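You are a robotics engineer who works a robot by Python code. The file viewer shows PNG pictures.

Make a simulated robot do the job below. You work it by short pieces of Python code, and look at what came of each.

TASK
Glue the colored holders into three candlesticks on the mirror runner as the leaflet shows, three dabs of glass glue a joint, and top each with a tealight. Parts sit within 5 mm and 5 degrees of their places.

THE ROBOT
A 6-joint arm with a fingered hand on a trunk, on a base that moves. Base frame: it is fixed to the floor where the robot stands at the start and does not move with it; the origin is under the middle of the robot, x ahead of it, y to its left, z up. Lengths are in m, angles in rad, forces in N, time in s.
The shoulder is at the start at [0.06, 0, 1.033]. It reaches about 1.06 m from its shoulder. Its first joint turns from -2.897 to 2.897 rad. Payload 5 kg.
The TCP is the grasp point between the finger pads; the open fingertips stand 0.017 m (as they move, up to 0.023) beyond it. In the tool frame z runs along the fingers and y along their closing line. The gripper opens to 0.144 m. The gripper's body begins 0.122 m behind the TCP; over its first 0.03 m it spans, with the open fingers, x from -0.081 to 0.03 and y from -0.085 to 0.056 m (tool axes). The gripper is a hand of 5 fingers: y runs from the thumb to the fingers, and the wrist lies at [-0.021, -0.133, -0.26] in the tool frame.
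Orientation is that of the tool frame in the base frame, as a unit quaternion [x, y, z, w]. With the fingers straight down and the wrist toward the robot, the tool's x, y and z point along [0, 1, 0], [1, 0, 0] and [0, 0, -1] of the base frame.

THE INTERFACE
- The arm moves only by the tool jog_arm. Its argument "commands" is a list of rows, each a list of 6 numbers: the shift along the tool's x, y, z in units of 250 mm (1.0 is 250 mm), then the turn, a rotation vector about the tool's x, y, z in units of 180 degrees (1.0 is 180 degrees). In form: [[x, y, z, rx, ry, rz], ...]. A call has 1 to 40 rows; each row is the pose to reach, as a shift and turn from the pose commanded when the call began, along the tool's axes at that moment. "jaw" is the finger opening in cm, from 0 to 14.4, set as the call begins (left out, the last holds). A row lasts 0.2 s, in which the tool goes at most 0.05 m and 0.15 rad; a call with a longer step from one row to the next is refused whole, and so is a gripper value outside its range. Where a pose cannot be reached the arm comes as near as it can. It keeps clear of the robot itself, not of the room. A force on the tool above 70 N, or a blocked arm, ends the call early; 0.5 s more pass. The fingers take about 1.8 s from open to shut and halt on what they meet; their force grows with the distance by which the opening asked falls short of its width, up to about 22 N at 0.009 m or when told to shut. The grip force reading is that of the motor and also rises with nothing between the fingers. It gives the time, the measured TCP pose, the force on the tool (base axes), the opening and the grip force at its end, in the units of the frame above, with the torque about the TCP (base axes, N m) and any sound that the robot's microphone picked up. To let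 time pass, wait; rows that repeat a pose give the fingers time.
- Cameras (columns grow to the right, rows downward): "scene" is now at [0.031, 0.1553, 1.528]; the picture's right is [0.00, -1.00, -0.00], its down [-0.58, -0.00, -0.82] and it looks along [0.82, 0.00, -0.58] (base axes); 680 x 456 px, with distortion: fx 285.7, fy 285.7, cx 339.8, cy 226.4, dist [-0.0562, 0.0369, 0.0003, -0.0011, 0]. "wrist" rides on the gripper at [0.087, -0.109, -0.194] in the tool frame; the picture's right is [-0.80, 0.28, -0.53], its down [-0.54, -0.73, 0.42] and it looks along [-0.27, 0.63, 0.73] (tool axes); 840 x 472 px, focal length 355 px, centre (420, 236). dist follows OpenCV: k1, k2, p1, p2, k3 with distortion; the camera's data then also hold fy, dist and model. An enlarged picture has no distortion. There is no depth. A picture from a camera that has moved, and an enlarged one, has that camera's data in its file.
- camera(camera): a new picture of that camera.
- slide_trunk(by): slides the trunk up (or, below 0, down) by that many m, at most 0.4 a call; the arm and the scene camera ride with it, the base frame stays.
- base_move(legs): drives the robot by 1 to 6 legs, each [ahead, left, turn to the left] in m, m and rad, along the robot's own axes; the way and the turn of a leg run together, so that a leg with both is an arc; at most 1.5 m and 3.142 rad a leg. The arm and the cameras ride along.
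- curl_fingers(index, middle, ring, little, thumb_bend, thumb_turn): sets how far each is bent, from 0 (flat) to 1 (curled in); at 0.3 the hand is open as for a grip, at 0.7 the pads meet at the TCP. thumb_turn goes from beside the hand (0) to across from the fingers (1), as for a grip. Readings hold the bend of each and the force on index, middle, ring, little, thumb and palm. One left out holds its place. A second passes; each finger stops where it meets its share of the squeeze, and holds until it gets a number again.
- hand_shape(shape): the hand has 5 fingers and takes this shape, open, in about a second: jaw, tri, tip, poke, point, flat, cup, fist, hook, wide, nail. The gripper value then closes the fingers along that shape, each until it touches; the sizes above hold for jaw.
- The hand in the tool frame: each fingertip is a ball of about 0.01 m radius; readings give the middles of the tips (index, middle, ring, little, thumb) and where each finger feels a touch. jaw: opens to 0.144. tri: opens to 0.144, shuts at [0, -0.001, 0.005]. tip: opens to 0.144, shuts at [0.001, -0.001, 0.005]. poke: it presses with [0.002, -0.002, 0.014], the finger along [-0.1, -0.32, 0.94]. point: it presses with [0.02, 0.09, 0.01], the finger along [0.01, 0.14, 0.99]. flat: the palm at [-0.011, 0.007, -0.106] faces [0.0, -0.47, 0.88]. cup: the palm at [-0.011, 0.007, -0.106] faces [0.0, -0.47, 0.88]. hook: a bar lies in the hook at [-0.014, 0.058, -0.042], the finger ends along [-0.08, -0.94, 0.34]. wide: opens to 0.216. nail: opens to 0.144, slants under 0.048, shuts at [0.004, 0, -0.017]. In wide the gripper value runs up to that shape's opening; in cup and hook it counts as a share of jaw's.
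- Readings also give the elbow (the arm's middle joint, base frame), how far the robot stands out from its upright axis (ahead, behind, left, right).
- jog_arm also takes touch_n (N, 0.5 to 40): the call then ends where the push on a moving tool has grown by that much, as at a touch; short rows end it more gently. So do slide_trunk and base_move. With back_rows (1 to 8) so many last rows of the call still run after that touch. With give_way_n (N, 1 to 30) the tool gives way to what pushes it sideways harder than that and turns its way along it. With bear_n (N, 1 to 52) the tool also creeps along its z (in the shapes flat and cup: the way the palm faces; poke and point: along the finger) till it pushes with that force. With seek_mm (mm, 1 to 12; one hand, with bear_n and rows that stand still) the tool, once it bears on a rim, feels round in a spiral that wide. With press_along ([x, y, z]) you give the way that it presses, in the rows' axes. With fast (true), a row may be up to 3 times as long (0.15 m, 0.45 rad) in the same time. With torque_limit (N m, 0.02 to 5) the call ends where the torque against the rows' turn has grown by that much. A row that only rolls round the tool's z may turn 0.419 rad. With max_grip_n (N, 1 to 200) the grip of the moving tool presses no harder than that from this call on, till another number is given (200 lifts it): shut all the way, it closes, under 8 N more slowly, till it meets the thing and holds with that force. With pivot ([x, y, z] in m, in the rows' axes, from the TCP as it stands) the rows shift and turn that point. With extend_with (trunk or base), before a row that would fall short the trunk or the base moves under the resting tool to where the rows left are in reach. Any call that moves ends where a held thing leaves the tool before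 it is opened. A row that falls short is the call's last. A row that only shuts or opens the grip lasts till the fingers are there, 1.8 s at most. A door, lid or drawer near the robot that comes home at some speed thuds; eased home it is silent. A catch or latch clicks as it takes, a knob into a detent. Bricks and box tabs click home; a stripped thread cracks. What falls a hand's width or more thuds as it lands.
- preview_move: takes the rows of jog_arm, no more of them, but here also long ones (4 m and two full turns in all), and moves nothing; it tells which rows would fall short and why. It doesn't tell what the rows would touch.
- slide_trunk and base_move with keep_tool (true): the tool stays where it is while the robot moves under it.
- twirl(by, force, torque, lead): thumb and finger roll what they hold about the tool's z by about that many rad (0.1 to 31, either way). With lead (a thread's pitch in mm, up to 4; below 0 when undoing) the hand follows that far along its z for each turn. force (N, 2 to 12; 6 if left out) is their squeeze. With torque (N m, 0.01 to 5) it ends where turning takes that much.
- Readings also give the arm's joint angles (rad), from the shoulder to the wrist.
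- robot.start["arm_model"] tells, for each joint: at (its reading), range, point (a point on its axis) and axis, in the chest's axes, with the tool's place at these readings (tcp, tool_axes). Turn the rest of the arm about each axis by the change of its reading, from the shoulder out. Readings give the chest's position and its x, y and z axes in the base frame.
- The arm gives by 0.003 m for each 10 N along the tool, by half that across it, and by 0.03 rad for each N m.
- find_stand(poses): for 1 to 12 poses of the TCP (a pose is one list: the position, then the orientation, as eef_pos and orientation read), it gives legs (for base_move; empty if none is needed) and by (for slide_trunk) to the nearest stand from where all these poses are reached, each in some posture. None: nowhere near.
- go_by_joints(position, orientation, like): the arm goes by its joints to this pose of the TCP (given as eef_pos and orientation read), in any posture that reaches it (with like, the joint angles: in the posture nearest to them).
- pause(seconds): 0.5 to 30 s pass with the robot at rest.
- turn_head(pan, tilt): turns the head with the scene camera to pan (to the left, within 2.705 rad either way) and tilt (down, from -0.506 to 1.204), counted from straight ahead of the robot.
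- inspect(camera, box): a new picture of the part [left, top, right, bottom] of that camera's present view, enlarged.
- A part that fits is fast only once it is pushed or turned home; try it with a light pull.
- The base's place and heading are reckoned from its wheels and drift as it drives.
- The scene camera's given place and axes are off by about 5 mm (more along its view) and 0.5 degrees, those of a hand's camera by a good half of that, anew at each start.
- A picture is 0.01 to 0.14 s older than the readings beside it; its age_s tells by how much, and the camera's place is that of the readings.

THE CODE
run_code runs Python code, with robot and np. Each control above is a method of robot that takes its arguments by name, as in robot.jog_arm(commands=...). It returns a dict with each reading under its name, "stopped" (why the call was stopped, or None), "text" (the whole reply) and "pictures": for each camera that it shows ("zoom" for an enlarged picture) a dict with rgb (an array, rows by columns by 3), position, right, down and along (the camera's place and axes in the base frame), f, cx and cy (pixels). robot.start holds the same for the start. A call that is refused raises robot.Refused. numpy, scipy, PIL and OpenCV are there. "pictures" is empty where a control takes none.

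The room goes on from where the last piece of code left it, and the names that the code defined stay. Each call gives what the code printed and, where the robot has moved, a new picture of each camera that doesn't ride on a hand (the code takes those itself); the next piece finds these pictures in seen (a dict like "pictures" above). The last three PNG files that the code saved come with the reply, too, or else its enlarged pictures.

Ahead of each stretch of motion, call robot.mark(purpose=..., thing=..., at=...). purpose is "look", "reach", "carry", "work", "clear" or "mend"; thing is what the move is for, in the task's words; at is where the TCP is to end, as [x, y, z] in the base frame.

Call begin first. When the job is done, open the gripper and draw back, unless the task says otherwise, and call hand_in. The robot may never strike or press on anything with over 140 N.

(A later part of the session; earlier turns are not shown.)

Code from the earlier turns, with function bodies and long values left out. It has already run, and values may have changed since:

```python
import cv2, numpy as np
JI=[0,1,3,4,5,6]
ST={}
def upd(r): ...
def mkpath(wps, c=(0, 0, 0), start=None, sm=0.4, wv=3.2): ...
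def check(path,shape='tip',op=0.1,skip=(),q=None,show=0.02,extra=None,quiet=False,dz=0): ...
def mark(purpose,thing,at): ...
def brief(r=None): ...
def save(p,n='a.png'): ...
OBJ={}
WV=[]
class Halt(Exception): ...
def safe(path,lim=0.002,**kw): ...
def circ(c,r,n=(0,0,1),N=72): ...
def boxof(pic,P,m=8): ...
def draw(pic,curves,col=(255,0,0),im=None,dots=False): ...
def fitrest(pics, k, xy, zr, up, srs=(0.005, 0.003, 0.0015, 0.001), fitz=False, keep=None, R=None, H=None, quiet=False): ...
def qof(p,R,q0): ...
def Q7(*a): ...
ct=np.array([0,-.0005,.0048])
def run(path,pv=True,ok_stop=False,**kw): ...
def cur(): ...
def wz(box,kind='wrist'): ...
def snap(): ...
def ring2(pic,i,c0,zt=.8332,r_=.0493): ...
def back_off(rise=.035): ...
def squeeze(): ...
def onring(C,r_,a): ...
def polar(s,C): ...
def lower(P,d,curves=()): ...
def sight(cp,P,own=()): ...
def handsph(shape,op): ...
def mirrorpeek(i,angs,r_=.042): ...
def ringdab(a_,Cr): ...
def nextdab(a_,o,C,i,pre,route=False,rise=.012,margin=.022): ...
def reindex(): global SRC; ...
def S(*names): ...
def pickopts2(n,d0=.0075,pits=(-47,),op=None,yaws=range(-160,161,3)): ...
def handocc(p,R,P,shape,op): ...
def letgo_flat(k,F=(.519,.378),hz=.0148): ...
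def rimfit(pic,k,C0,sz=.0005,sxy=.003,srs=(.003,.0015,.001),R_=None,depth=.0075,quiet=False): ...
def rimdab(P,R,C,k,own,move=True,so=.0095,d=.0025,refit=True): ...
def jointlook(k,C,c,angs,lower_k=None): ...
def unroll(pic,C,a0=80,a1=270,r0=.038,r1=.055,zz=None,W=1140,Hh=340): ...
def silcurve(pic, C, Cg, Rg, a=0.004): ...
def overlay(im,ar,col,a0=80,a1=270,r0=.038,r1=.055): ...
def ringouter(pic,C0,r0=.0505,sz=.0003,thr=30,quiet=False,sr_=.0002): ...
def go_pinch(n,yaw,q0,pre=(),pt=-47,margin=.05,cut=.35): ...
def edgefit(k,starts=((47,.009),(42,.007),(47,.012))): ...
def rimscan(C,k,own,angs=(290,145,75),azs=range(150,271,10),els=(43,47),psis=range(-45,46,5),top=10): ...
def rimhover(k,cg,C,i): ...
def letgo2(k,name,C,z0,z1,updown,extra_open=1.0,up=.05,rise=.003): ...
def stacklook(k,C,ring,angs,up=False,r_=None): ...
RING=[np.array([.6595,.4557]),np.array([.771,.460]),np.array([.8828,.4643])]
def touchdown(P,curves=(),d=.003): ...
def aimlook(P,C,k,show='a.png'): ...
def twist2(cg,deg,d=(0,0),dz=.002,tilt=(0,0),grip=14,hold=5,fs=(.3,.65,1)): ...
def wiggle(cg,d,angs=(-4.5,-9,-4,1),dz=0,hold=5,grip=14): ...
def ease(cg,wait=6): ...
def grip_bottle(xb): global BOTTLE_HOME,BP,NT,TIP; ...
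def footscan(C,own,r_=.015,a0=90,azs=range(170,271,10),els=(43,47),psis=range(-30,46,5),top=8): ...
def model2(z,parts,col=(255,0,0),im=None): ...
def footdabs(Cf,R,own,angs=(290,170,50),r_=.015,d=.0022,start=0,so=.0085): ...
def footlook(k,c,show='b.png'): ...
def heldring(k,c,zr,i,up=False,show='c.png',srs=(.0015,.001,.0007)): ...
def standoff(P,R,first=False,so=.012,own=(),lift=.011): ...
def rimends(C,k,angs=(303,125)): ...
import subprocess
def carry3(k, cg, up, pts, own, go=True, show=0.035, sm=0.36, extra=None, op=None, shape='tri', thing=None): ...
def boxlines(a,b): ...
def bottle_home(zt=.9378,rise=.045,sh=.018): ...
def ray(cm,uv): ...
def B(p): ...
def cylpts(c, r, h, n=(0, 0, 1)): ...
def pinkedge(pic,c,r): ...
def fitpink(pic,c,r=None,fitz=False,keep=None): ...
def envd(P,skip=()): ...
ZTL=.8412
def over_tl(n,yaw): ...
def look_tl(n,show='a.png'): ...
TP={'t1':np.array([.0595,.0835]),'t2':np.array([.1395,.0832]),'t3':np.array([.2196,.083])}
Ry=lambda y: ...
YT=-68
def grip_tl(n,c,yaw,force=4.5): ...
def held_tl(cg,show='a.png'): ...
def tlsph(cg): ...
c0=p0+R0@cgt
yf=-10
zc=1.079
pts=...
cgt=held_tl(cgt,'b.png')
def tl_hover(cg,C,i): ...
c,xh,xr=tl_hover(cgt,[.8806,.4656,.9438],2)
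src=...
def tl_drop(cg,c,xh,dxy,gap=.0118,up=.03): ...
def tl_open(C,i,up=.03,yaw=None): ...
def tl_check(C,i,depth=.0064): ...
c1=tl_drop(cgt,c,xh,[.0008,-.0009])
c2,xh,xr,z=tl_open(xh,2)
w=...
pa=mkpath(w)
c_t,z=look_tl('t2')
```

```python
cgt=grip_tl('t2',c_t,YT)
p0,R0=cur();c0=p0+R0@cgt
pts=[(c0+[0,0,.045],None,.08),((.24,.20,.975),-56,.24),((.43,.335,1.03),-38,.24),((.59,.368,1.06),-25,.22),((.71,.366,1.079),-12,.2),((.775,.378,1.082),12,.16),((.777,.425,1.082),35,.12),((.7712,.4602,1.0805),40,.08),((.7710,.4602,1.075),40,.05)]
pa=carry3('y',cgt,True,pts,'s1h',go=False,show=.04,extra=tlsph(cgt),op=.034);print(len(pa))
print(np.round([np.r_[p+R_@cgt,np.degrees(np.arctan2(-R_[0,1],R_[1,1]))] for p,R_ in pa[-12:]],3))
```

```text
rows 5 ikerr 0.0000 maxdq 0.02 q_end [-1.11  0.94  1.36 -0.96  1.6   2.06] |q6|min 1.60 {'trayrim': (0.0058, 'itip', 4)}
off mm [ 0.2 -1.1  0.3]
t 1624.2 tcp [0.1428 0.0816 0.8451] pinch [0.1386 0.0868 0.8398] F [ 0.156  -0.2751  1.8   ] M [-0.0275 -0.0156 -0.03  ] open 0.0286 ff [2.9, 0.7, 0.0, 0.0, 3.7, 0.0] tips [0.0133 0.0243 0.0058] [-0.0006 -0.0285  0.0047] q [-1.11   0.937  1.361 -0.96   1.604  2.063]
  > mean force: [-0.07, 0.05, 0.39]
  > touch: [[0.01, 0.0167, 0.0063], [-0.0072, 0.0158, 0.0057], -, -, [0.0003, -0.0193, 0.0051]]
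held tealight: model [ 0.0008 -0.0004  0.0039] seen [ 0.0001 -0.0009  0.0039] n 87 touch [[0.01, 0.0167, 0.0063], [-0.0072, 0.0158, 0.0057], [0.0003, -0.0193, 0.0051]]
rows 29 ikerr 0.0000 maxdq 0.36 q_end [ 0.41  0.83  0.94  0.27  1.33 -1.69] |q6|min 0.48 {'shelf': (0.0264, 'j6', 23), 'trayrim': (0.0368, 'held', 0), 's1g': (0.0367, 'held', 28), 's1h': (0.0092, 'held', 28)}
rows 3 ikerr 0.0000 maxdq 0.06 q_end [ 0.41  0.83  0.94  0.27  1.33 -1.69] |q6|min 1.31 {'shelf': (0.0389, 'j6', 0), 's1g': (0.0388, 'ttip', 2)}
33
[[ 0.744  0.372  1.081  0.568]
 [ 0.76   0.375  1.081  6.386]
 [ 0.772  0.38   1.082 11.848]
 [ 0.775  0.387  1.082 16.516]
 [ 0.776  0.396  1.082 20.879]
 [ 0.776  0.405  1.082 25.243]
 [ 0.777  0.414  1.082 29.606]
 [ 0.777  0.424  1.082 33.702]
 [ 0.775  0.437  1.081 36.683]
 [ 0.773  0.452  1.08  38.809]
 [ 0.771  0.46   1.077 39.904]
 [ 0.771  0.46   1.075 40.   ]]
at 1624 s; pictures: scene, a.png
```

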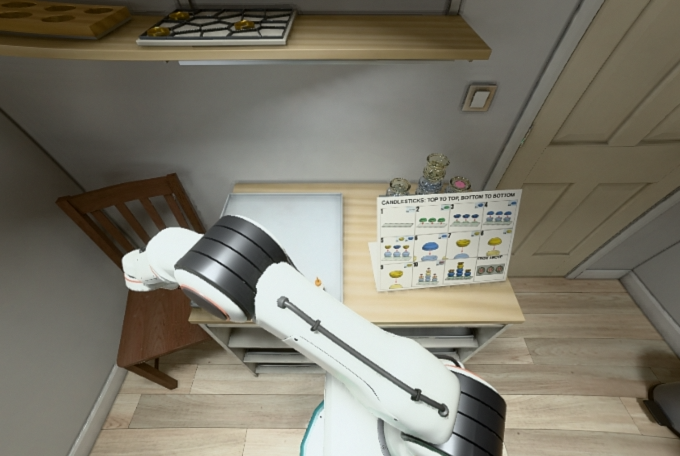

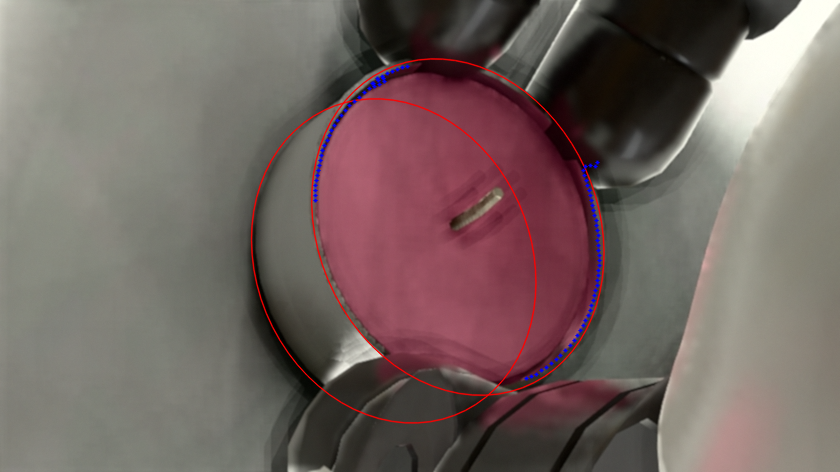

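```python
carry3('y',cgt,True,pts,'s1h',show=.04,extra=tlsph(cgt),op=.034,thing='tealight');brief()
cgt=held_tl(cgt,'b.png')
c,xh,xr=tl_hover(cgt,[.7708,.4606,1.0514],1)
```

```text
rows 29 ikerr 0.0000 maxdq 0.36 q_end [ 0.41  0.83  0.94  0.27  1.33 -1.69] |q6|min 0.48 {'shelf': (0.0264, 'j6', 23), 'trayrim': (0.0368, 'held', 0), 's1g': (0.0367, 'held', 28), 's1h': (0.0092, 'held', 28)}
rows 3 ikerr 0.0000 maxdq 0.06 q_end [ 0.41  0.83  0.94  0.27  1.33 -1.69] |q6|min 1.31 {'shelf': (0.0389, 'j6', 0), 's1g': (0.0388, 'ttip', 2)}
t 1632.1 tcp [0.7726 0.462  1.0762] pinch [0.7691 0.4569 1.0707] F [-0.7061 -0.0369  0.1   ] M [ 0.0201  0.0223 -0.03  ] open 0.0273 ff [3.9, 1.1, 0.0, 0.1, 4.7, 0.0] tips [0.0114 0.0241 0.006 ] [ 0.0004 -0.0276  0.0049] q [ 0.407  0.822  0.96   0.279  1.316 -1.688]
  > touch: [[0.0101, 0.0173, 0.0062], [-0.0066, 0.016, 0.0059], -, -, [0.0022, -0.0186, 0.0048]]
held tealight: model [ 0.0001 -0.0009  0.0039] seen [ 0.001  -0.0013  0.0039] n 97 touch [[0.0101, 0.0173, 0.0062], [-0.0066, 0.016, 0.0059], [0.0022, -0.0186, 0.0048]]
rest [0.7712 0.4598 1.0514] n [63] rms 0.82
tealight top [0.7724 0.4602 1.0727] minus holder mm [ 1.1  0.4 21.3] minus ring [-0.  -0.1] holder-ring [-1.2 -0.5] 61
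at 1632 s; pictures: scene, b.png, a.png
```

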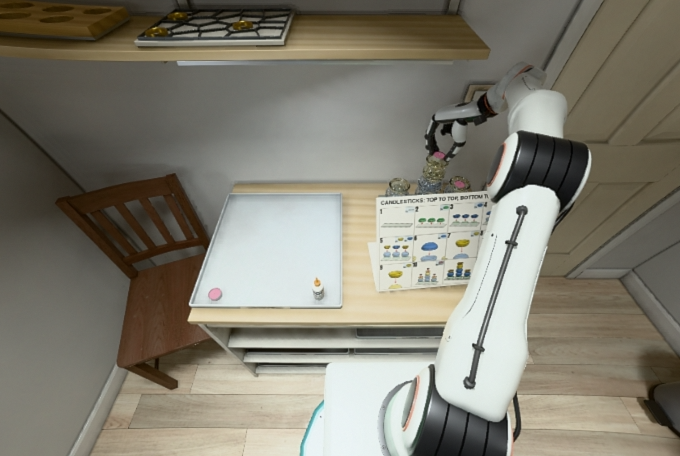

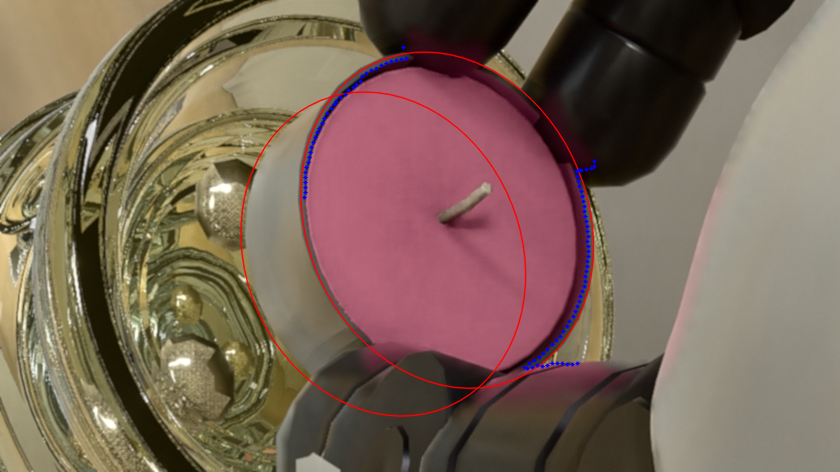

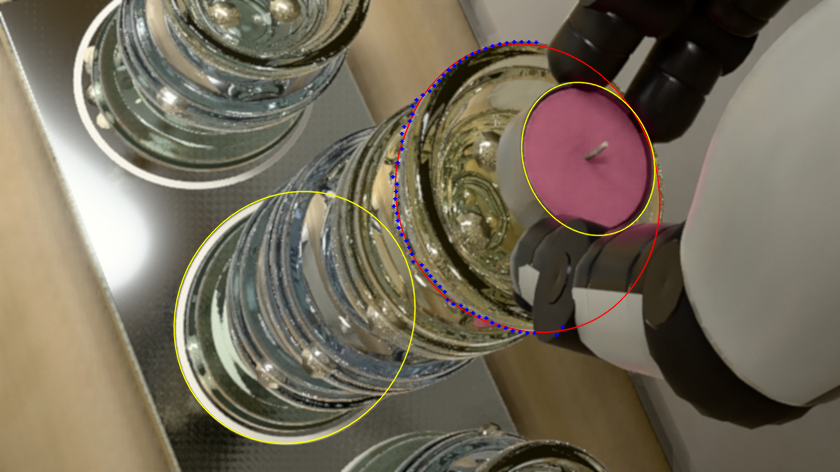

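```python
c1=tl_drop(cgt,c,xh,[-.0005,-.0002],gap=.0128);print(c1-xh)
c2,xh,xr,z=tl_open(xh,1,up=.02)
```

```text
top [0.7712 0.4603 1.0658] F [1.2, 0.2, -0.3] ff [3.6, 1.1, 0.0, 0.1, 4.7, 0.1]
[-0.      0.0004  0.0144]
ds out: [0.872, 0.319, 0.319, 0.334]
chest position: [0.4974, -0.3919, 1.1724]
chest axes: [[0.7404, 0.6722, -0.0017], [-0.6722, 0.7404, 0.0003], [0.0015, 0.0009, 1.0]]
head pan, tilt: [-0.002, 0.881]
t 1634.7 tcp [0.7711 0.4614 1.0684] pinch [0.7668 0.4572 1.0638] F [-0.3046  0.4089 -0.3   ] M [ 0.0074 -0.0067  0.    ] open 0.0451 ff [0.0, 0.0, 0.0, 0.0, 0.1, 0.0] tips [0.0125 0.0331 0.0045] [-0.0005 -0.0342  0.0046] q [ 0.407  0.824  0.976  0.291  1.299 -1.693]
  > mean force: [-0.06, 0.01, 0.24]
rest [0.7706 0.4593 1.0515] n [84] rms 0.94
tealight [0.7695 0.4611 0.0186] free z [0.7696 0.4587 1.0492] minus holder mm [-1.1  1.8] minus ring [-2.3  1.1] holder-ring [-1.2 -0.6]
at 1636 s; pictures: scene, a.png, b.png
```

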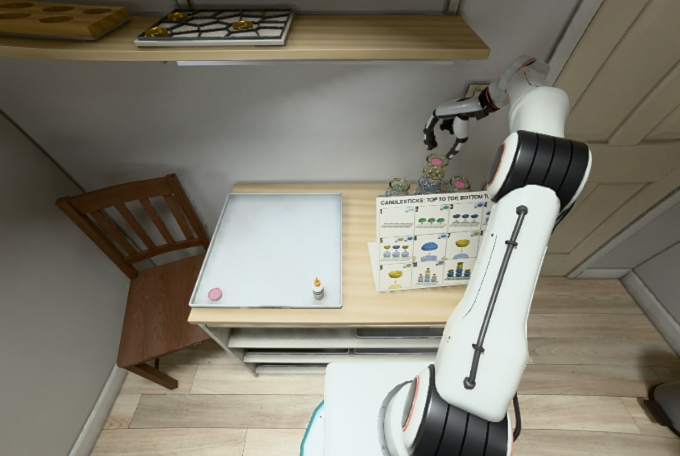

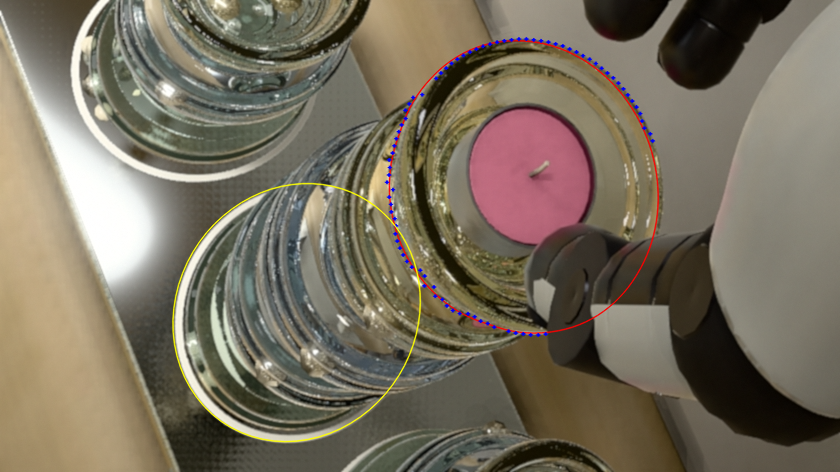

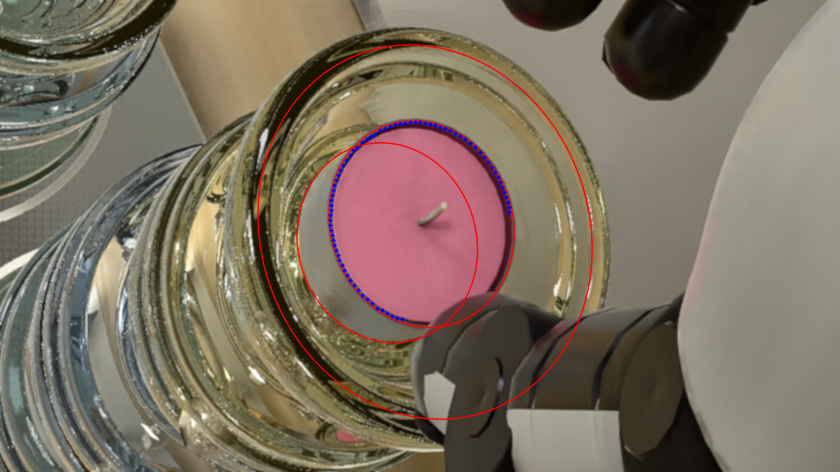

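```python
OBJ['wick1']=[.770,.460,.003,1.04,1.057]
w=[(np.array([.778,.42,1.087]),Ry(34),.14),(np.array([.775,.378,1.086]),Ry(12),.16),(np.array([.71,.366,1.081]),Ry(-14),.2),(np.array([.58,.365,1.056]),Ry(-25),.22),(np.array([.40,.31,1.01]),Ry(-42),.24),(np.array([.145,.165,.95]),Ry(-60),.24)]+over_tl('t1',-64)
pa=mkpath(w);o=safe(pa[1:],shape='tri',op=.051,show=.04,lim=.010)
Rp=Ry(-64);p_=np.r_[TP['t1']+[.002,-.001],ZTL]-Rp@ct;check([(p_,Rp)],'tri',.051,q=o['q'],show=.03)
mark('reach','tealight',np.r_[TP['t1'],ZTL+.005])
run(pa,jaw=5.1);brief()
c_t,z=look_tl('t1')
```

```text
rows 29 ikerr 0.0000 maxdq 0.40 q_end [-1.17  1.09  0.99 -1.07  1.86  1.83] |q6|min 0.47 {'table': (0.0398, 'itip', 28), 'shelf': (0.0274, 'j6', 2), 'trayrim': (0.0253, 'ttip', 28), 't1': (0.0217, 'ttip', 28), 's1h': (0.0175, 'mtip', 4), 'wick1': (0.0137, 'mtip', 1)}
rows 1 ikerr 0.0000 maxdq 0.05 q_end [-1.17  1.13  0.99 -1.05  1.81  1.88] |q6|min 1.81 {'table': (0.0098, 'itip', 0), 'trayrim': (0.0058, 'itip', 0), 't1': (0.0042, 'ttip', 0)}
t 1642.7 tcp [0.0603 0.0805 0.8773] pinch [0.057  0.0866 0.8717] F [-0.1112  0.7731 -1.    ] M [0.0193 0.0364 0.01  ] open 0.0483 ff [0.0, 0.0, 0.0, 0.1, 0.0, 0.0] tips [0.0135 0.035  0.0062] [ 0.0004 -0.0356  0.0051] q [-1.171  1.066  1.026 -1.056  1.833  1.85 ]
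tealight [0.0629 0.0837 0.0184] shift mm [3.4 0.2 0. ] free z [0.0627 0.0837 0.8416]
at 1643 s; pictures: scene, a.png
```

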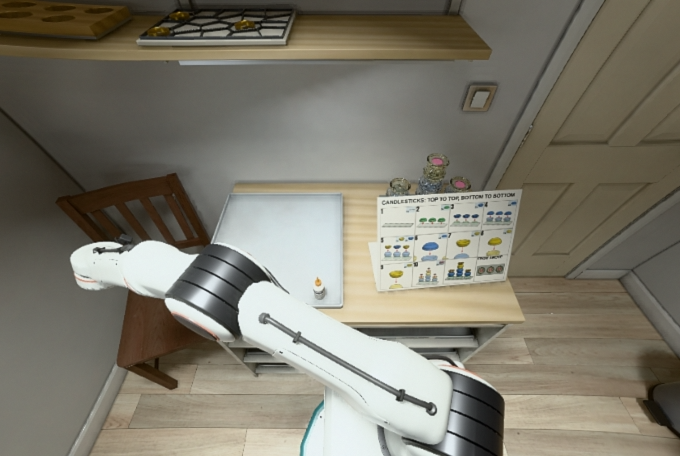

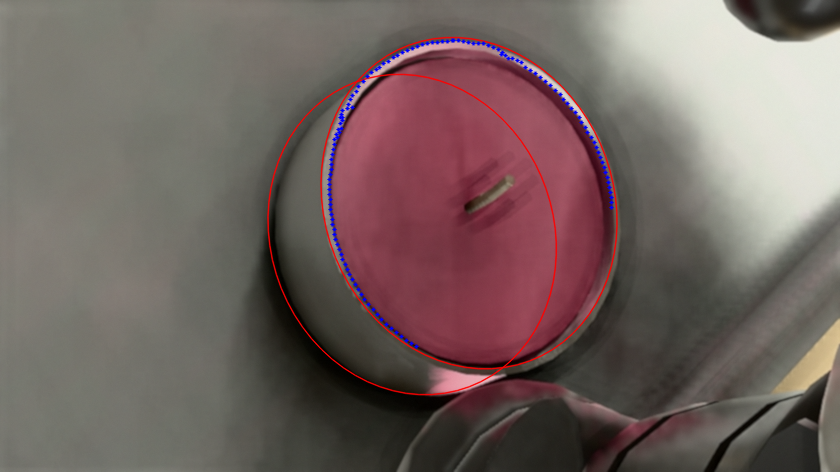

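```python
cgt=grip_tl('t1',c_t+[0,-.0007,0],-64)
p0,R0=cur();c0=p0+R0@cgt
for yf in (-70,-55,-40,-25,-10):
    Rp=Ry(yf);out=[]
    for zz in (.955,.99):
        p_=np.r_[.6596,.4563,zz]-Rp@cgt;q=qof(p_,Rp,Q7(0,.7,1.5,-1.,.8,1.));o=check([(p_,Rp)],'tri',.046,q=q,quiet=True,skip=('s0d','s0c'))
        out.append({k:v[:2] for k,v in o['best'].items() if v[0]<.05})
    print(yf,np.round(q[JI],2),out)
```

```text
rows 5 ikerr 0.0000 maxdq 0.02 q_end [-1.17  1.12  1.01 -1.04  1.79  1.89] |q6|min 1.79 {'trayrim': (0.0058, 'itip', 4)}
off mm [0.1 1.7 0.2]
t 1645.7 tcp [0.0632 0.0806 0.8457] pinch [0.0595 0.0861 0.8418] F [ 0.4311 -0.1191 -0.1   ] M [0.0193 0.0364 0.    ] open 0.0304 ff [1.6, 1.6, 0.0, 0.0, 3.2, 0.0] tips [0.0135 0.0254 0.0046] [-0.0005 -0.0272  0.0032] q [-1.168  1.119  1.012 -1.035  1.794  1.888]
  > mean force: [-0.02, 0.0, 0.19]
  > touch: [[0.01, 0.0185, 0.0047], [-0.007, 0.0167, 0.0054], -, -, [0.001, -0.0177, 0.0053]]
held tealight: model [0.0023 0.0008 0.0045] seen [0.0014 0.0006 0.0045] n 85 touch [[0.01, 0.0185, 0.0047], [-0.007, 0.0167, 0.0054], [0.001, -0.0177, 0.0053]]
-70 [-0.08  0.77  1.25 -1.08  1.25  1.32] [{'s1c': (0.0465, 'mtip'), 's1d': (0.0234, 'mBack'), 's1e': (0.0156, 'mBack'), 's1f': (0.0144, 'mBack2'), 's1g': (0.0139, 'rPIP'), 's1h': (0.0236, 'back1')}, {'shelf': (0.031, 'j6'), 's1d': (0.0455, 'mtip'), 's1e': (0.0348, 'mtip'), 's1f': (0.0191, 'mBack'), 's1g': (0.0178, 'mBack'), 's1h': (0.0132, 'rPIP'), 'wick1': (0.0483, 'rPIP')}]
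-55 [-0.05  0.69  1.4  -1.03  0.98  1.23] [{'s1c': (0.0469, 'mtip'), 's1d': (0.0245, 'mtip'), 's1e': (0.0176, 'mBack'), 's1f': (0.0099, 'rPIP'), 's1g': (0.0054, 'rPIP'), 's1h': (0.0117, 'lPIP'), 'wick1': (0.0441, 'lPIP')}, {'shelf': (0.0319, 'j6'), 's1d': (0.046, 'mtip'), 's1e': (0.0353, 'mtip'), 's1f': (0.0213, 'mBack'), 's1g': (0.0201, 'mBack'), 's1h': (0.0043, 'rPIP'), 'wick1': (0.0393, 'rPIP')}]
-40 [-0.01  0.62  1.5  -0.93  0.73  1.05] [{'s1c': (0.0498, 'mtip'), 's1d': (0.0283, 'mtip'), 's1e': (0.0235, 'mBack'), 's1f': (0.0083, 'rPIP'), 's1g': (0.0033, 'lPIP'), 's1h': (-0.0005, 'lPIP'), 'wick1': (0.0304, 'lPIP')}, {'shelf': (0.0385, 'j6'), 's1d': (0.0485, 'mtip'), 's1e': (0.0386, 'mtip'), 's1f': (0.0274, 'mBack'), 's1g': (0.0211, 'rPIP'), 's1h': (0.0007, 'lPIP'), 'wick1': (0.029, 'lPIP')}]
-25 [ 0.05  0.59  1.56 -0.71  0.51  0.72] [{'s1d': (0.0346, 'mtip'), 's1e': (0.0321, 'mBack'), 's1f': (0.0132, 'rPIP'), 's1g': (-0.0005, 'lPIP'), 's1h': (-0.0045, 'lPIP'), 'wick1': (0.0256, 'lPIP')}, {'s1e': (0.0439, 'mtip'), 's1f': (0.0363, 'mBack'), 's1g': (0.0253, 'rPIP'), 's1h': (-0.0016, 'lPIP'), 'wick1': (0.024, 'lPIP')}]
-10 [ 0.11  0.58  1.57 -0.22  0.39  0.08] [{'s1d': (0.0427, 'mtip'), 's1e': (0.0405, 'mtip'), 's1f': (0.0194, 'lPIP'), 's1g': (0.0058, 'lPIP'), 's1h': (0.0019, 'lPIP'), 'wick1': (0.0291, 'side1')}, {'s1f': (0.0456, 'rPIP'), 's1g': (0.0315, 'lPIP'), 's1h': (0.0027, 'lPIP'), 'wick1': (0.0314, 'lPIP')}]
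at 1646 s; pictures: scene, a.png
```

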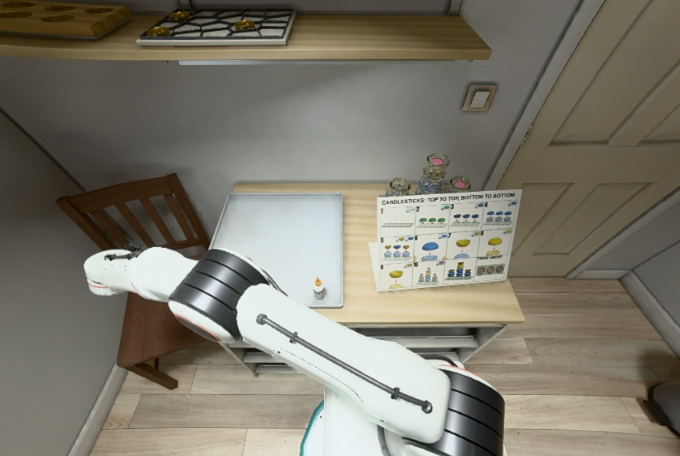

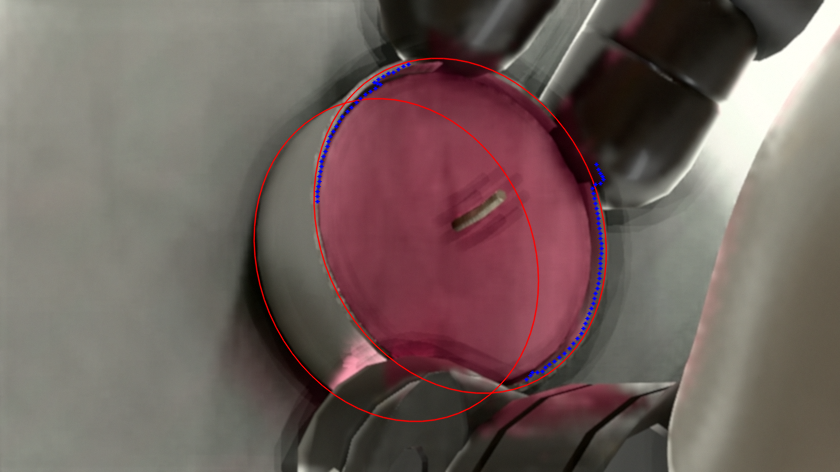

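```python
for yf in list(range(-130,-69,10))+list(range(0,71,10)):
    Rp=Ry(yf);out=[]
    try:
        for zz in (.955,.985):
            p_=np.r_[.6596,.4563,zz]-Rp@cgt;q=qof(p_,Rp,Q7(-.1,.9,1.,-1.1,1.5,1.4) if yf<0 else Q7(.2,.7,1.4,.4,.7,-1.2));o=check([(p_,Rp)],'tri',.046,q=q,quiet=True,skip=('s0d','s0c'))
            out.append(sorted([(v[0],k,v[1]) for k,v in o['best'].items()])[:3])
        print(yf,np.round(q[JI],2),out)
    except Halt as e: print(yf,e)
S('_handsph1');print(subprocess.run(r"grep -n -A16 '^def handsph' /workdir/lib2.py /workdir/lib1*.py /workdir/lib[3-9].py| cut -c1-420 | head -40",shell=True,capture_output=True,text=True).stdout[:5000])
```

```text
-130 no ik 0.050
-120 no ik 0.014
-110 [-0.09  1.19  0.52 -1.32  2.13  1.28] [[(0.0102, 'wall', 'cam'), (0.0158, 's1f', 'iBack2'), (0.0168, 's1e', 'iBack')], [(0.0102, 'wall', 'cam'), (0.0183, 's1g', 'iBack2'), (0.0194, 's1f', 'iBack')]]
-100 [-0.1   1.04  0.79 -1.21  1.85  1.36] [[(0.0152, 's1f', 'iBack2'), (0.0164, 's1e', 'iBack'), (0.0172, 's1g', 'iBack2')], [(0.0177, 's1g', 'iBack2'), (0.0191, 's1f', 'iBack'), (0.0228, 's1h', 'iBack2')]]
-90 [-0.1   0.94  0.98 -1.15  1.63  1.38] [[(0.0168, 's1f', 'iBack2'), (0.0179, 's1e', 'iBack'), (0.0187, 's1g', 'iBack2')], [(0.0193, 's1g', 'iBack2'), (0.0207, 's1f', 'iBack'), (0.0242, 's1h', 'iBack2')]]
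-80 [-0.1   0.85  1.13 -1.11  1.43  1.37] [[(0.0152, 's1f', 'mBack2'), (0.0167, 's1e', 'mBack'), (0.0172, 's1g', 'mBack2')], [(0.0178, 's1g', 'mBack2'), (0.0192, 's1f', 'mBack'), (0.0221, 's1h', 'rPIP')]]
-70 [-0.08  0.78  1.26 -1.08  1.24  1.33] [[(0.0139, 's1g', 'rPIP'), (0.0144, 's1f', 'mBack2'), (0.0156, 's1e', 'mBack')], [(0.0139, 's1h', 'rPIP'), (0.017, 's1g', 'mBack2'), (0.0182, 's1f', 'mBack')]]
0 [ 0.15  0.6   1.56  0.16  0.4  -0.46] [[(0.0087, 's1g', 'lDIP'), (0.0096, 's1h', 'lDIP'), (0.0188, 's1f', 'lDIP')], [(0.0032, 's1h', 'lDIP'), (0.028, 's1g', 'lDIP'), (0.0375, 'wick1', 'lDIP')]]
10 [ 0.18  0.63  1.51  0.41  0.5  -0.9 ] [[(0.0088, 's1g', 'lDIP'), (0.0097, 's1h', 'lDIP'), (0.0189, 's1f', 'lDIP')], [(0.0033, 's1h', 'lDIP'), (0.0281, 's1g', 'lDIP'), (0.0375, 'wick1', 'lDIP')]]
20 [ 0.21  0.66  1.45  0.51  0.64 -1.22] [[(0.0119, 's1g', 'lDIP'), (0.0128, 's1h', 'lDIP'), (0.021, 's1f', 'lDIP')], [(0.0068, 's1h', 'lDIP'), (0.0306, 's1g', 'lDIP'), (0.0411, 'wick1', 'lDIP')]]
30 [ 0.24  0.71  1.37  0.52  0.8  -1.46] [[(0.0178, 's1g', 'lDIP'), (0.0185, 's1h', 'lDIP'), (0.0255, 's1f', 'lDIP')], [(0.0133, 's1h', 'lDIP'), (0.035, 's1g', 'lDIP'), (0.0461, 's1f', 'tBack')]]
40 [ 0.26  0.77  1.27  0.48  0.97 -1.65] [[(0.0233, 's1h', 'thenar'), (0.0257, 's1g', 'lDIP'), (0.032, 's1f', 'lDIP')], [(0.0216, 's1h', 'lDIP'), (0.0387, 's1g', 'tBack'), (0.0393, 's1f', 'tBack')]]
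50 [ 0.27  0.84  1.15  0.42  1.15 -1.82] [[(0.0141, 's1h', 'thenar'), (0.0269, 's1g', 'tMCP'), (0.0305, 's1f', 'tMCP')], [(0.0249, 's1h', 'tMCP'), (0.0324, 's1g', 'tBack'), (0.0331, 's1f', 'tBack')]]
60 [ 0.28  0.92  1.    0.33  1.35 -1.98] [[(0.0058, 's1h', 'thenar'), (0.0207, 's1g', 'tMCP'), (0.0248, 's1f', 'tMCP')], [(0.0183, 's1h', 'tMCP'), (0.0269, 's1g', 'tBack'), (0.0277, 's1f', 'tBack')]]
70 [ 0.28  1.03  0.82  0.22  1.56 -2.14] [[(-0.0011, 's1h', 'thenar'), (0.0157, 's1g', 'tMCP'), (0.0205, 's1f', 'tMCP')], [(0.0131, 's1h', 'tMCP'), (0.0226, 's1g', 'tBack'), (0.0235, 's1f', 'tBack')]]
?? _handsph1
/workdir/lib2.py:38:def handsph(shape,op):
/workdir/lib2.py-39-    y=op/2+0.01
/workdir/lib2.py-40-    S=[('itip',0,y,.007,.01),('iDIP',.002,y+.002,-.018,.012),('iPIP',.005,y*.75+.01,-.052,.013),('ipp',.008,y*.4+.02,-.085,.014),('iMCP',.012,.034,-.115,.022),
/workdir/lib2.py-41-       ('ttip',0,-y,.006,.01),('tIP',0,-y-.001,-.022,.013),('tMCP',0,-y*.6-.025,-.058,.018),('thenar',.003,-.055,-.105,.03),
/workdir/lib2.py-42-       ('side1',-.062,.025,-.125,.021),('side2',-.055,-.02,-.145,.027),('side3',-.045,-.055,-.165,.032),('back1',-.022,.034,-.12,.023),('body1',.005,-.01,-.145,.03),('body2',-.005,-.055,-.17,.035),
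/workdir/lib2.py-43-       ('flange',-.021,-.085,-.196,.042),('fl2',-.021,-.109,-.228,.045),('cam',.087,-.109,-.2,.03)]
/workdir/lib2.py-44-    if shape=='tip':
/workdir/lib2.py-45-        S+=[('mPIP',-.016,.044,-.044,.013),('mDIP',-.015,.002,-.046,.012),('rPIP',-.039,.042,-.05,.013),('rDIP',-.037,0,-.052,.012),('lPIP',-.061,.035,-.068,.013),('lDIP',-.057,-.002,-.064,.012)]
/workdir/lib2.py-46-    else:
/workdir/lib2.py-47-        S+=[('mtip',-.016,y,.007,.01),('mPIP',-.016,y*.75+.01,-.052,.013)]
/workdir/lib2.py-48-        if shape=='tri': S+=[('rPIP',-.039,.042,-.05,.013),('rDIP',-.037,0,-.052,.012),('lPIP',-.061,.035,-.068,.013),('lDIP',-.057,-.002,-.064,.012)]
/workdir/lib2.py-49-        else: S+=[('rtip',-.039,y,.001,.01),('ltip',-.061,y,-.022,.01),('lPIP',-.063,y*.75+.005,-.07,.013)]
/workdir/lib2.py-50-    return [s[0] for s in S],np.array([s[1:4] for s in S],float),np.array([s[4] for s in S])
/workdir/lib2.py-51-def sd_box(P,lo,hi):
/workdir/lib2.py-52-    lo=np.array(lo);hi=np.array(hi);d=np.maximum(lo-P,P-hi);return np.linalg.norm(np.maximum(d,0),axis=1)+np.minimum(d.max(1),0)
/workdir/lib2.py-53-def sd_cyl(P,c,r,z0,z1):
/workdir/lib2.py-54-    d=np.c_[np.linalg.norm(P[:,:2]-np.array(c[:2]),axis=1)-r,np.maximum(z0-P[:,2],P[:,2]-z1)];return np.linalg.norm(np.maximum(d,0),axis=1)+np.minimum(d.max(1),0)
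at 1646 s; pictures: none, as the robot has not moved
```

```python
pts=[(c0+[0,0,.045],None,.08),((.20,.23,.95),-70,.24),((.44,.40,.985),-84,.24),((.595,.452,.983),-89,.2),((.645,.456,.977),-90,.1),((.6592,.4563,.967),-90,.05)]
pa=carry3('y',cgt,True,pts,'s0d',go=False,show=.04,extra=tlsph(cgt),op=.034)
carry3('y',cgt,True,pts,'s0d',show=.01,extra=tlsph(cgt),op=.034,thing='tealight');brief()
cgt=held_tl(cgt,'b.png')
c,xh,xr=tl_hover(cgt,[.6594,.4565,.9433],0)
```

```text
rows 20 ikerr 0.0000 maxdq 0.08 q_end [-0.1   0.95  0.99 -1.14  1.6   1.41] |q6|min 1.60 {'shelf': (0.0359, 'j6', 12), 'trayrim': (0.0367, 'held', 0), 's0c': (0.0355, 'held', 19), 's1d': (0.0373, 'iBack', 19), 's0d': (0.0085, 'held', 19), 's1e': (0.0275, 'iBack', 19), 's1f': (0.0178, 'iBack2', 19), 's1g': (0.0168, 'iBack2', 19), 's1h': (0.0327, 'ipp', 19)}
rows 3 ikerr 0.0000 maxdq 0.02 q_end [-0.1   0.96  0.99 -1.14  1.6   1.41] |q6|min 1.60 {'s0c': (0.0384, 'itip', 2), 's1d': (0.0315, 'itip', 2), 's1e': (0.0239, 'iBack', 2), 's1f': (0.0177, 'iBack2', 2), 's1g': (0.0171, 'iBack2', 2), 's1h': (0.0277, 'ipp', 2)}
rows 20 ikerr 0.0000 maxdq 0.08 q_end [-0.1   0.95  0.99 -1.14  1.6   1.41] |q6|min 1.60 {'s0d': (0.0085, 'held', 19)}
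rows 3 ikerr 0.0000 maxdq 0.02 q_end [-0.1   0.96  0.99 -1.14  1.6   1.41] |q6|min 1.60 {}
t 1651.5 tcp [0.6608 0.4514 0.9711] pinch [0.6603 0.4576 0.9658] F [-0.0817  0.2082  0.1   ] M [-0.006  -0.0216 -0.01  ] open 0.0294 ff [2.3, 1.7, 0.1, 0.0, 4.1, 0.0] tips [0.0129 0.0261 0.0074] [-0.0005 -0.0272  0.0032] q [-0.105  0.942  1.009 -1.145  1.595  1.419]
  > touch: [[0.0102, 0.018, 0.0055], [-0.0075, 0.016, 0.0054], -, -, [0.0011, -0.0174, 0.0052]]
held tealight: model [0.0014 0.0006 0.0045] seen [0.0016 0.0006 0.0045] n 83 touch [[0.0102, 0.018, 0.0055], [-0.0075, 0.016, 0.0054], [0.0011, -0.0174, 0.0052]]
rest [0.6577 0.4573 0.9433] n [70] rms 0.69
tealight top [0.6614 0.4535 0.9668] minus holder mm [ 3.7 -3.8 23.5] minus ring [ 3.5 -3.3] holder-ring [-0.2  0.5] 57
at 1652 s; pictures: scene, b.png, a.png
```

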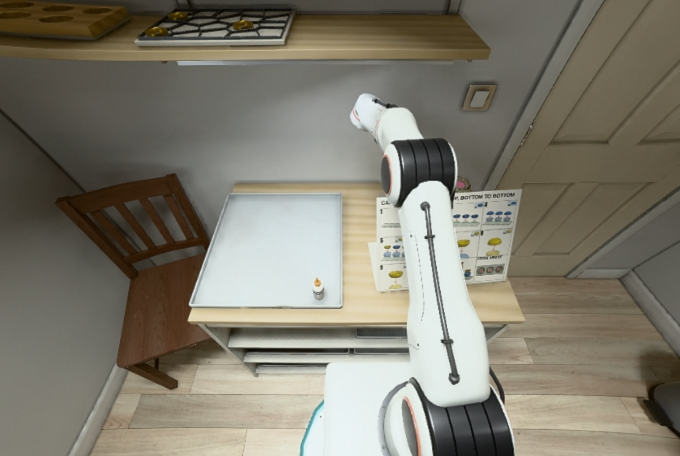

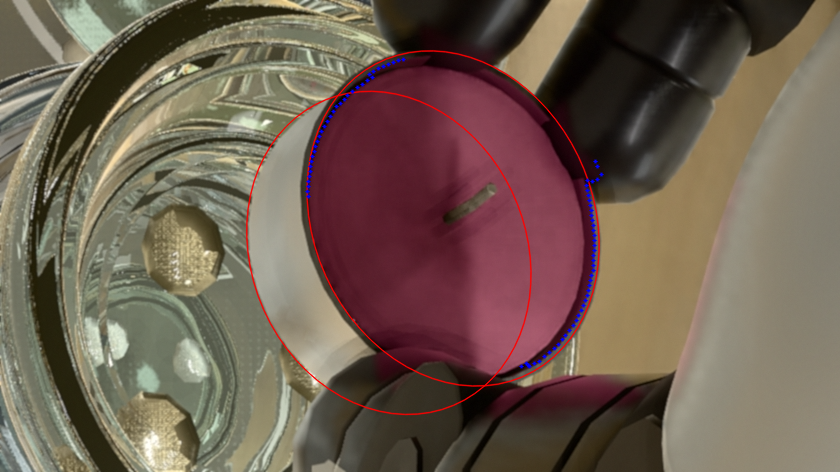

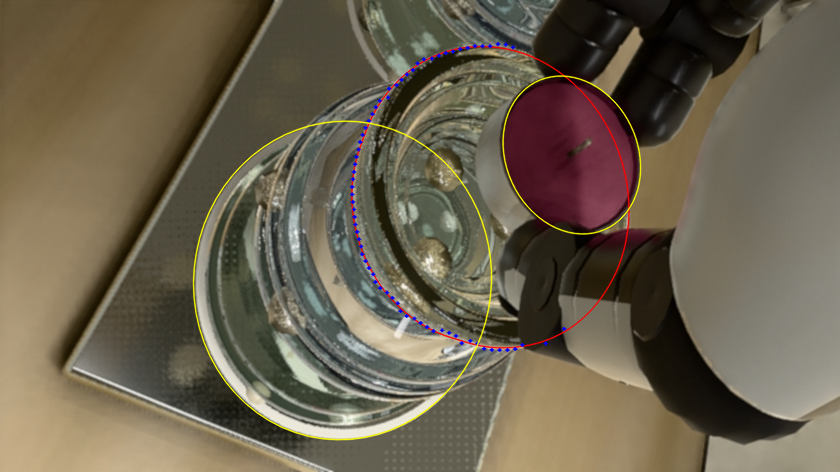

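```python
c1=tl_drop(cgt,c,xh,[-.0035,.0036],gap=.012);print(c1-xh)
c,xh,xr=tl_hover(cgt,xh,0)
```

```text
stop: stopped in row 4: the force on the tool changed by as much a
top [0.657  0.4578 0.9567] F [-0.2, 0.8, 0.7] ff [3.1, 1.7, 0.0, 0.0, 5.1, 0.1]
[-0.0007  0.0005  0.0134]
rest [0.6579 0.4575 0.9433] n [60] rms 0.71
tealight top [0.657  0.4578 0.9567] minus holder mm [-0.9  0.4 13.4] minus ring [-1.1  0.8] holder-ring [-0.2  0.4] 56
at 1653 s; pictures: scene, a.png
```

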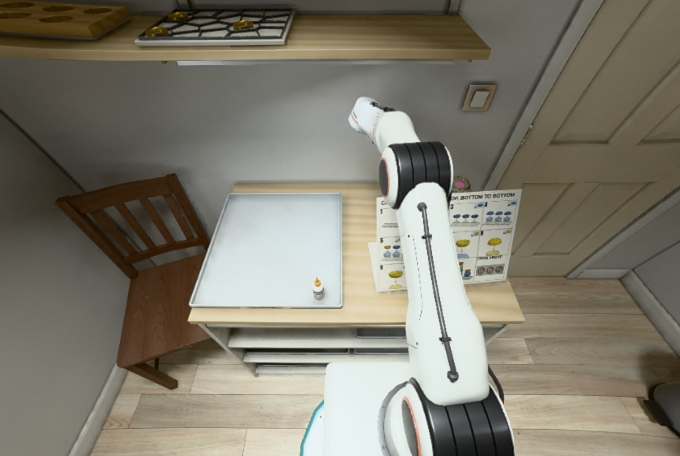

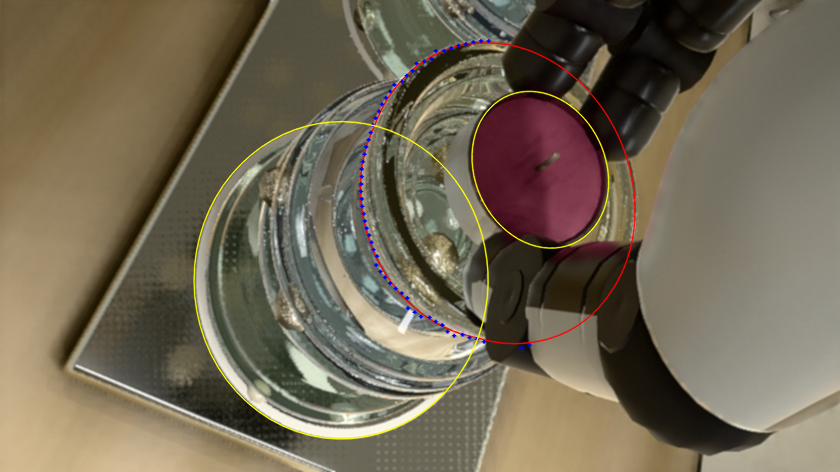

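```python
c2,xh,xr,z=tl_open(xh,0,up=.028)
```

```text
ds out: [0.893, 0.319, 0.319, 0.319]
chest position: [0.4981, -0.3901, 1.1727]
chest axes: [[0.7403, 0.6723, -0.0017], [-0.6723, 0.7403, -0.001], [0.0006, 0.0019, 1.0]]
head pan, tilt: [-0.002, 0.881]
t 1655.2 tcp [0.6547 0.4559 0.9608] pinch [0.6539 0.4626 0.9553] F [-5.7313 -1.4326  0.3   ] M [ 0.0088 -0.304  -0.09  ] open 0.0445 ff [0.1, 5.7, 0.0, 0.1, 0.1, 0.0] tips [0.0138 0.0333 0.0061] [-0.0003 -0.0351  0.0048] q [-0.115  0.976  0.981 -1.154  1.604  1.429]
  > mean force: [-1.8, 1.61, 0.56]
  > touch: [-, [-0.0092, 0.0814, -0.0431], -, -, -]
rest [0.6582 0.4575 0.9434] n [84] rms 0.76
tealight [0.659  0.458  0.0184] free z [0.6585 0.4584 0.9382] minus holder mm [0.8 0.5] minus ring [0.8 1.5] holder-ring [-0.  1.]
at 1656 s; pictures: scene, a.png, b.png
```

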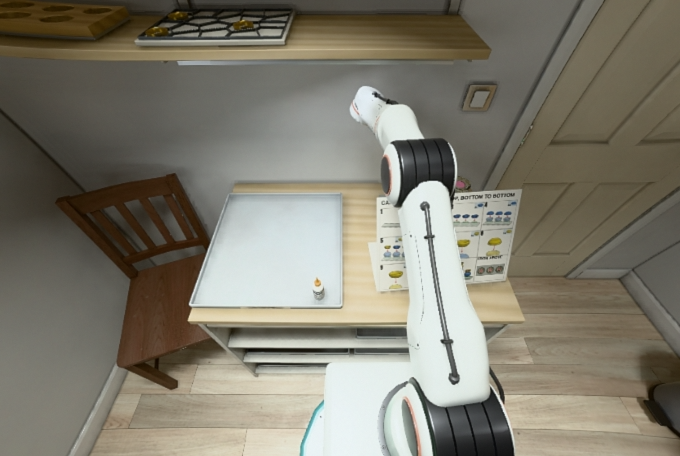

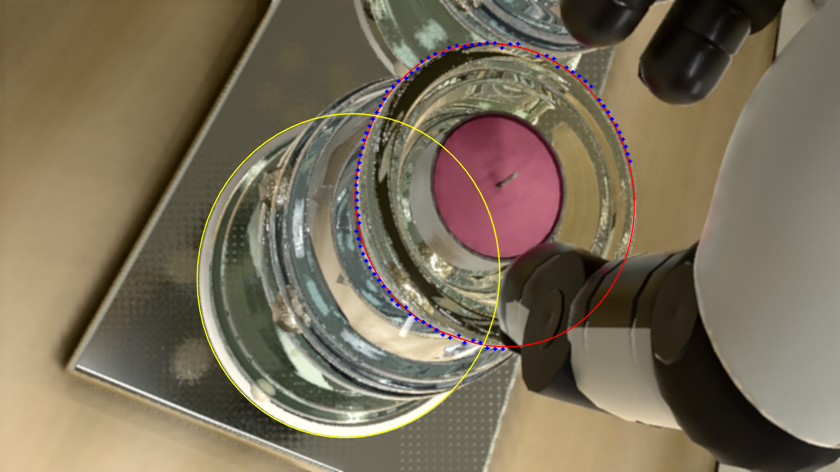

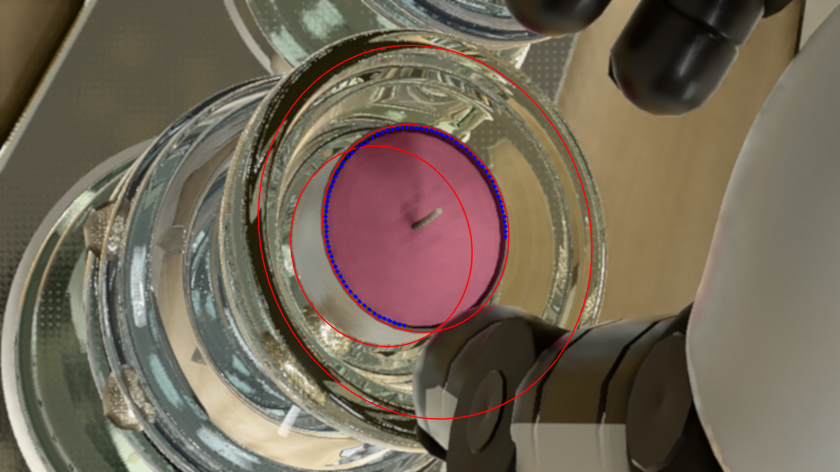

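```python
brief();print(ST['r']['text'])
p0,R0=cur()
v=snap();save(v['rgb'],'a.png')
```

```text
t 1656.5 tcp [0.6574 0.4561 0.9881] pinch [0.6565 0.4629 0.9826] F [-2.9584 -0.2963 -3.1   ] M [ 0.0565  0.003  -0.09  ] open 0.0436 ff [0.0, 3.4, 0.1, 0.0, 0.0, 0.1] tips [0.0138 0.0333 0.0061] [-0.0003 -0.0351  0.0048] q [-0.106  0.944  0.963 -1.15   1.644  1.372]
  > touch: [-, [-0.0078, 0.0788, -0.0514], -, -, -]
time: 1656.5
eef_pos: [1.1179, 0.092, 0.9879]
orientation: [0.935, 0.355, -0.003, 0.002]
wrist_force: [-2.2, 2.0, -3.1]
torque: [0.04, -0.04, -0.09]
opening: 0.0436
gripper_force: 0.2
shape: tri
bend: [0.57, 0.58, 0.95, 0.96, 0.58, 1.0]
finger forces: [0.0, 3.4, 0.1, 0.0, 0.0, 0.1]
fingertips: [[0.0138, 0.0333, 0.0061], [-0.0119, 0.0313, 0.0062], [-0.0355, -0.01, -0.0792], [-0.0505, -0.0117, -0.0878], [-0.0003, -0.0351, 0.0048]]
touch: [-, [-0.0078, 0.0788, -0.0514], -, -, -]
joint angles: [-0.106, 0.944, 0.0, 0.963, -1.15, 1.644, 1.372]
elbow: [0.7478, -0.1204, 1.3464]
joints allow a turn about the tool's z of: [0.349, -1.222]
trunk travel left (down, up): [-0.581, 0.009]
robot x, y, heading: [0.4951, -0.3911, 0.74]
stands out: [0.894, 0.319, 0.319, 0.319]
chest position: [0.4985, -0.3903, 1.1727]
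chest axes: [[0.7403, 0.6723, -0.0019], [-0.6723, 0.7403, -0.0007], [0.0009, 0.0018, 1.0]]
head pan, tilt: [-0.002, 0.881]
at 1656 s; pictures: a.png
```

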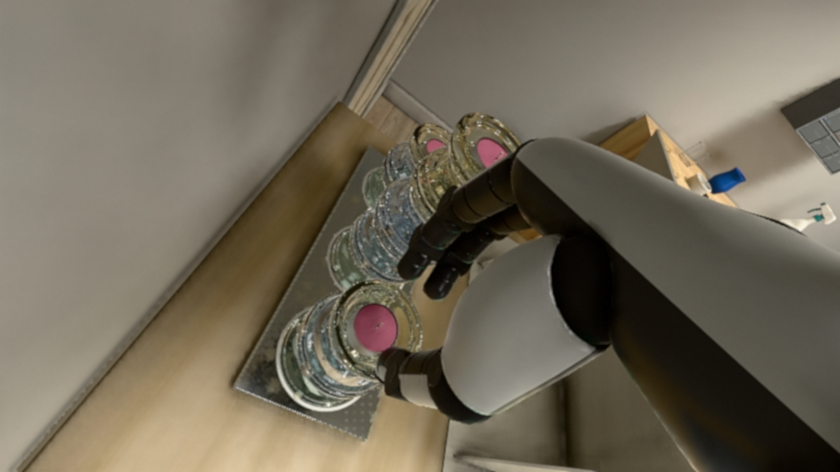

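```python
mark('clear','tealight',[.585,.445,1.0])
w=[(p0+[-.014,0,-.001],R0,.05),(np.array([.585,.445,1.0]),R0,.14)]
pa=mkpath(w);check(pa,'tri',.046,show=.03)
run(pa,pv=False);brief()
v=snap();save(v['rgb'],'c.png')
Cm=np.array([.7706,.4595,1.0515])
z2=wz(boxof(v,np.r_[circ(np.r_[RING[1],.833],.056),circ(Cm,.044)],6));save(z2['rgb'],'a.png')
xr,E=ringouter(v,np.r_[RING[1],.833])
xh,im=fitrest([z2],'y',Cm[:2],Cm[2],True,srs=(.003,.002,.001),H=.027);print('top holder-ring mm',((xh-xr[:3])*1000).round(1))
save(draw(z2,[circ(xr[:3],.0505)],col=(255,255,0),im=im[0]),'b.png')
```

```text
rows 6 ikerr 0.0000 maxdq 0.03 q_end [-0.21  0.94  0.95 -1.17  1.75  1.39] |q6|min 1.65 {'shelf': (0.0241, 'j6', 5), 's0d': (0.0268, 'itip', 1), 's1f': (0.0245, 'iBack', 0), 's1g': (0.0225, 'iBack2', 0), 's1h': (0.0285, 'iBack2', 0)}
t 1658.1 tcp [0.5878 0.4433 1.0004] pinch [0.587  0.4501 0.9949] F [-0.5649 -0.0295  0.2   ] M [0.0282 0.0015 0.    ] open 0.0447 ff [0.0, 0.0, 0.1, 0.0, 0.0, 0.0] tips [0.0138 0.0333 0.0061] [-0.0003 -0.0351  0.0048] q [-0.208  0.93   0.958 -1.175  1.74   1.398]
ring outer [0.7706 0.4609 0.833  0.0505] n 14 rms 0.28
rest [0.7714 0.4584 1.0516] n [118] rms 0.73
top holder-ring mm [  0.8  -2.5 218.6]
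at 1658 s; pictures: scene, c.png, a.png, b.png
```

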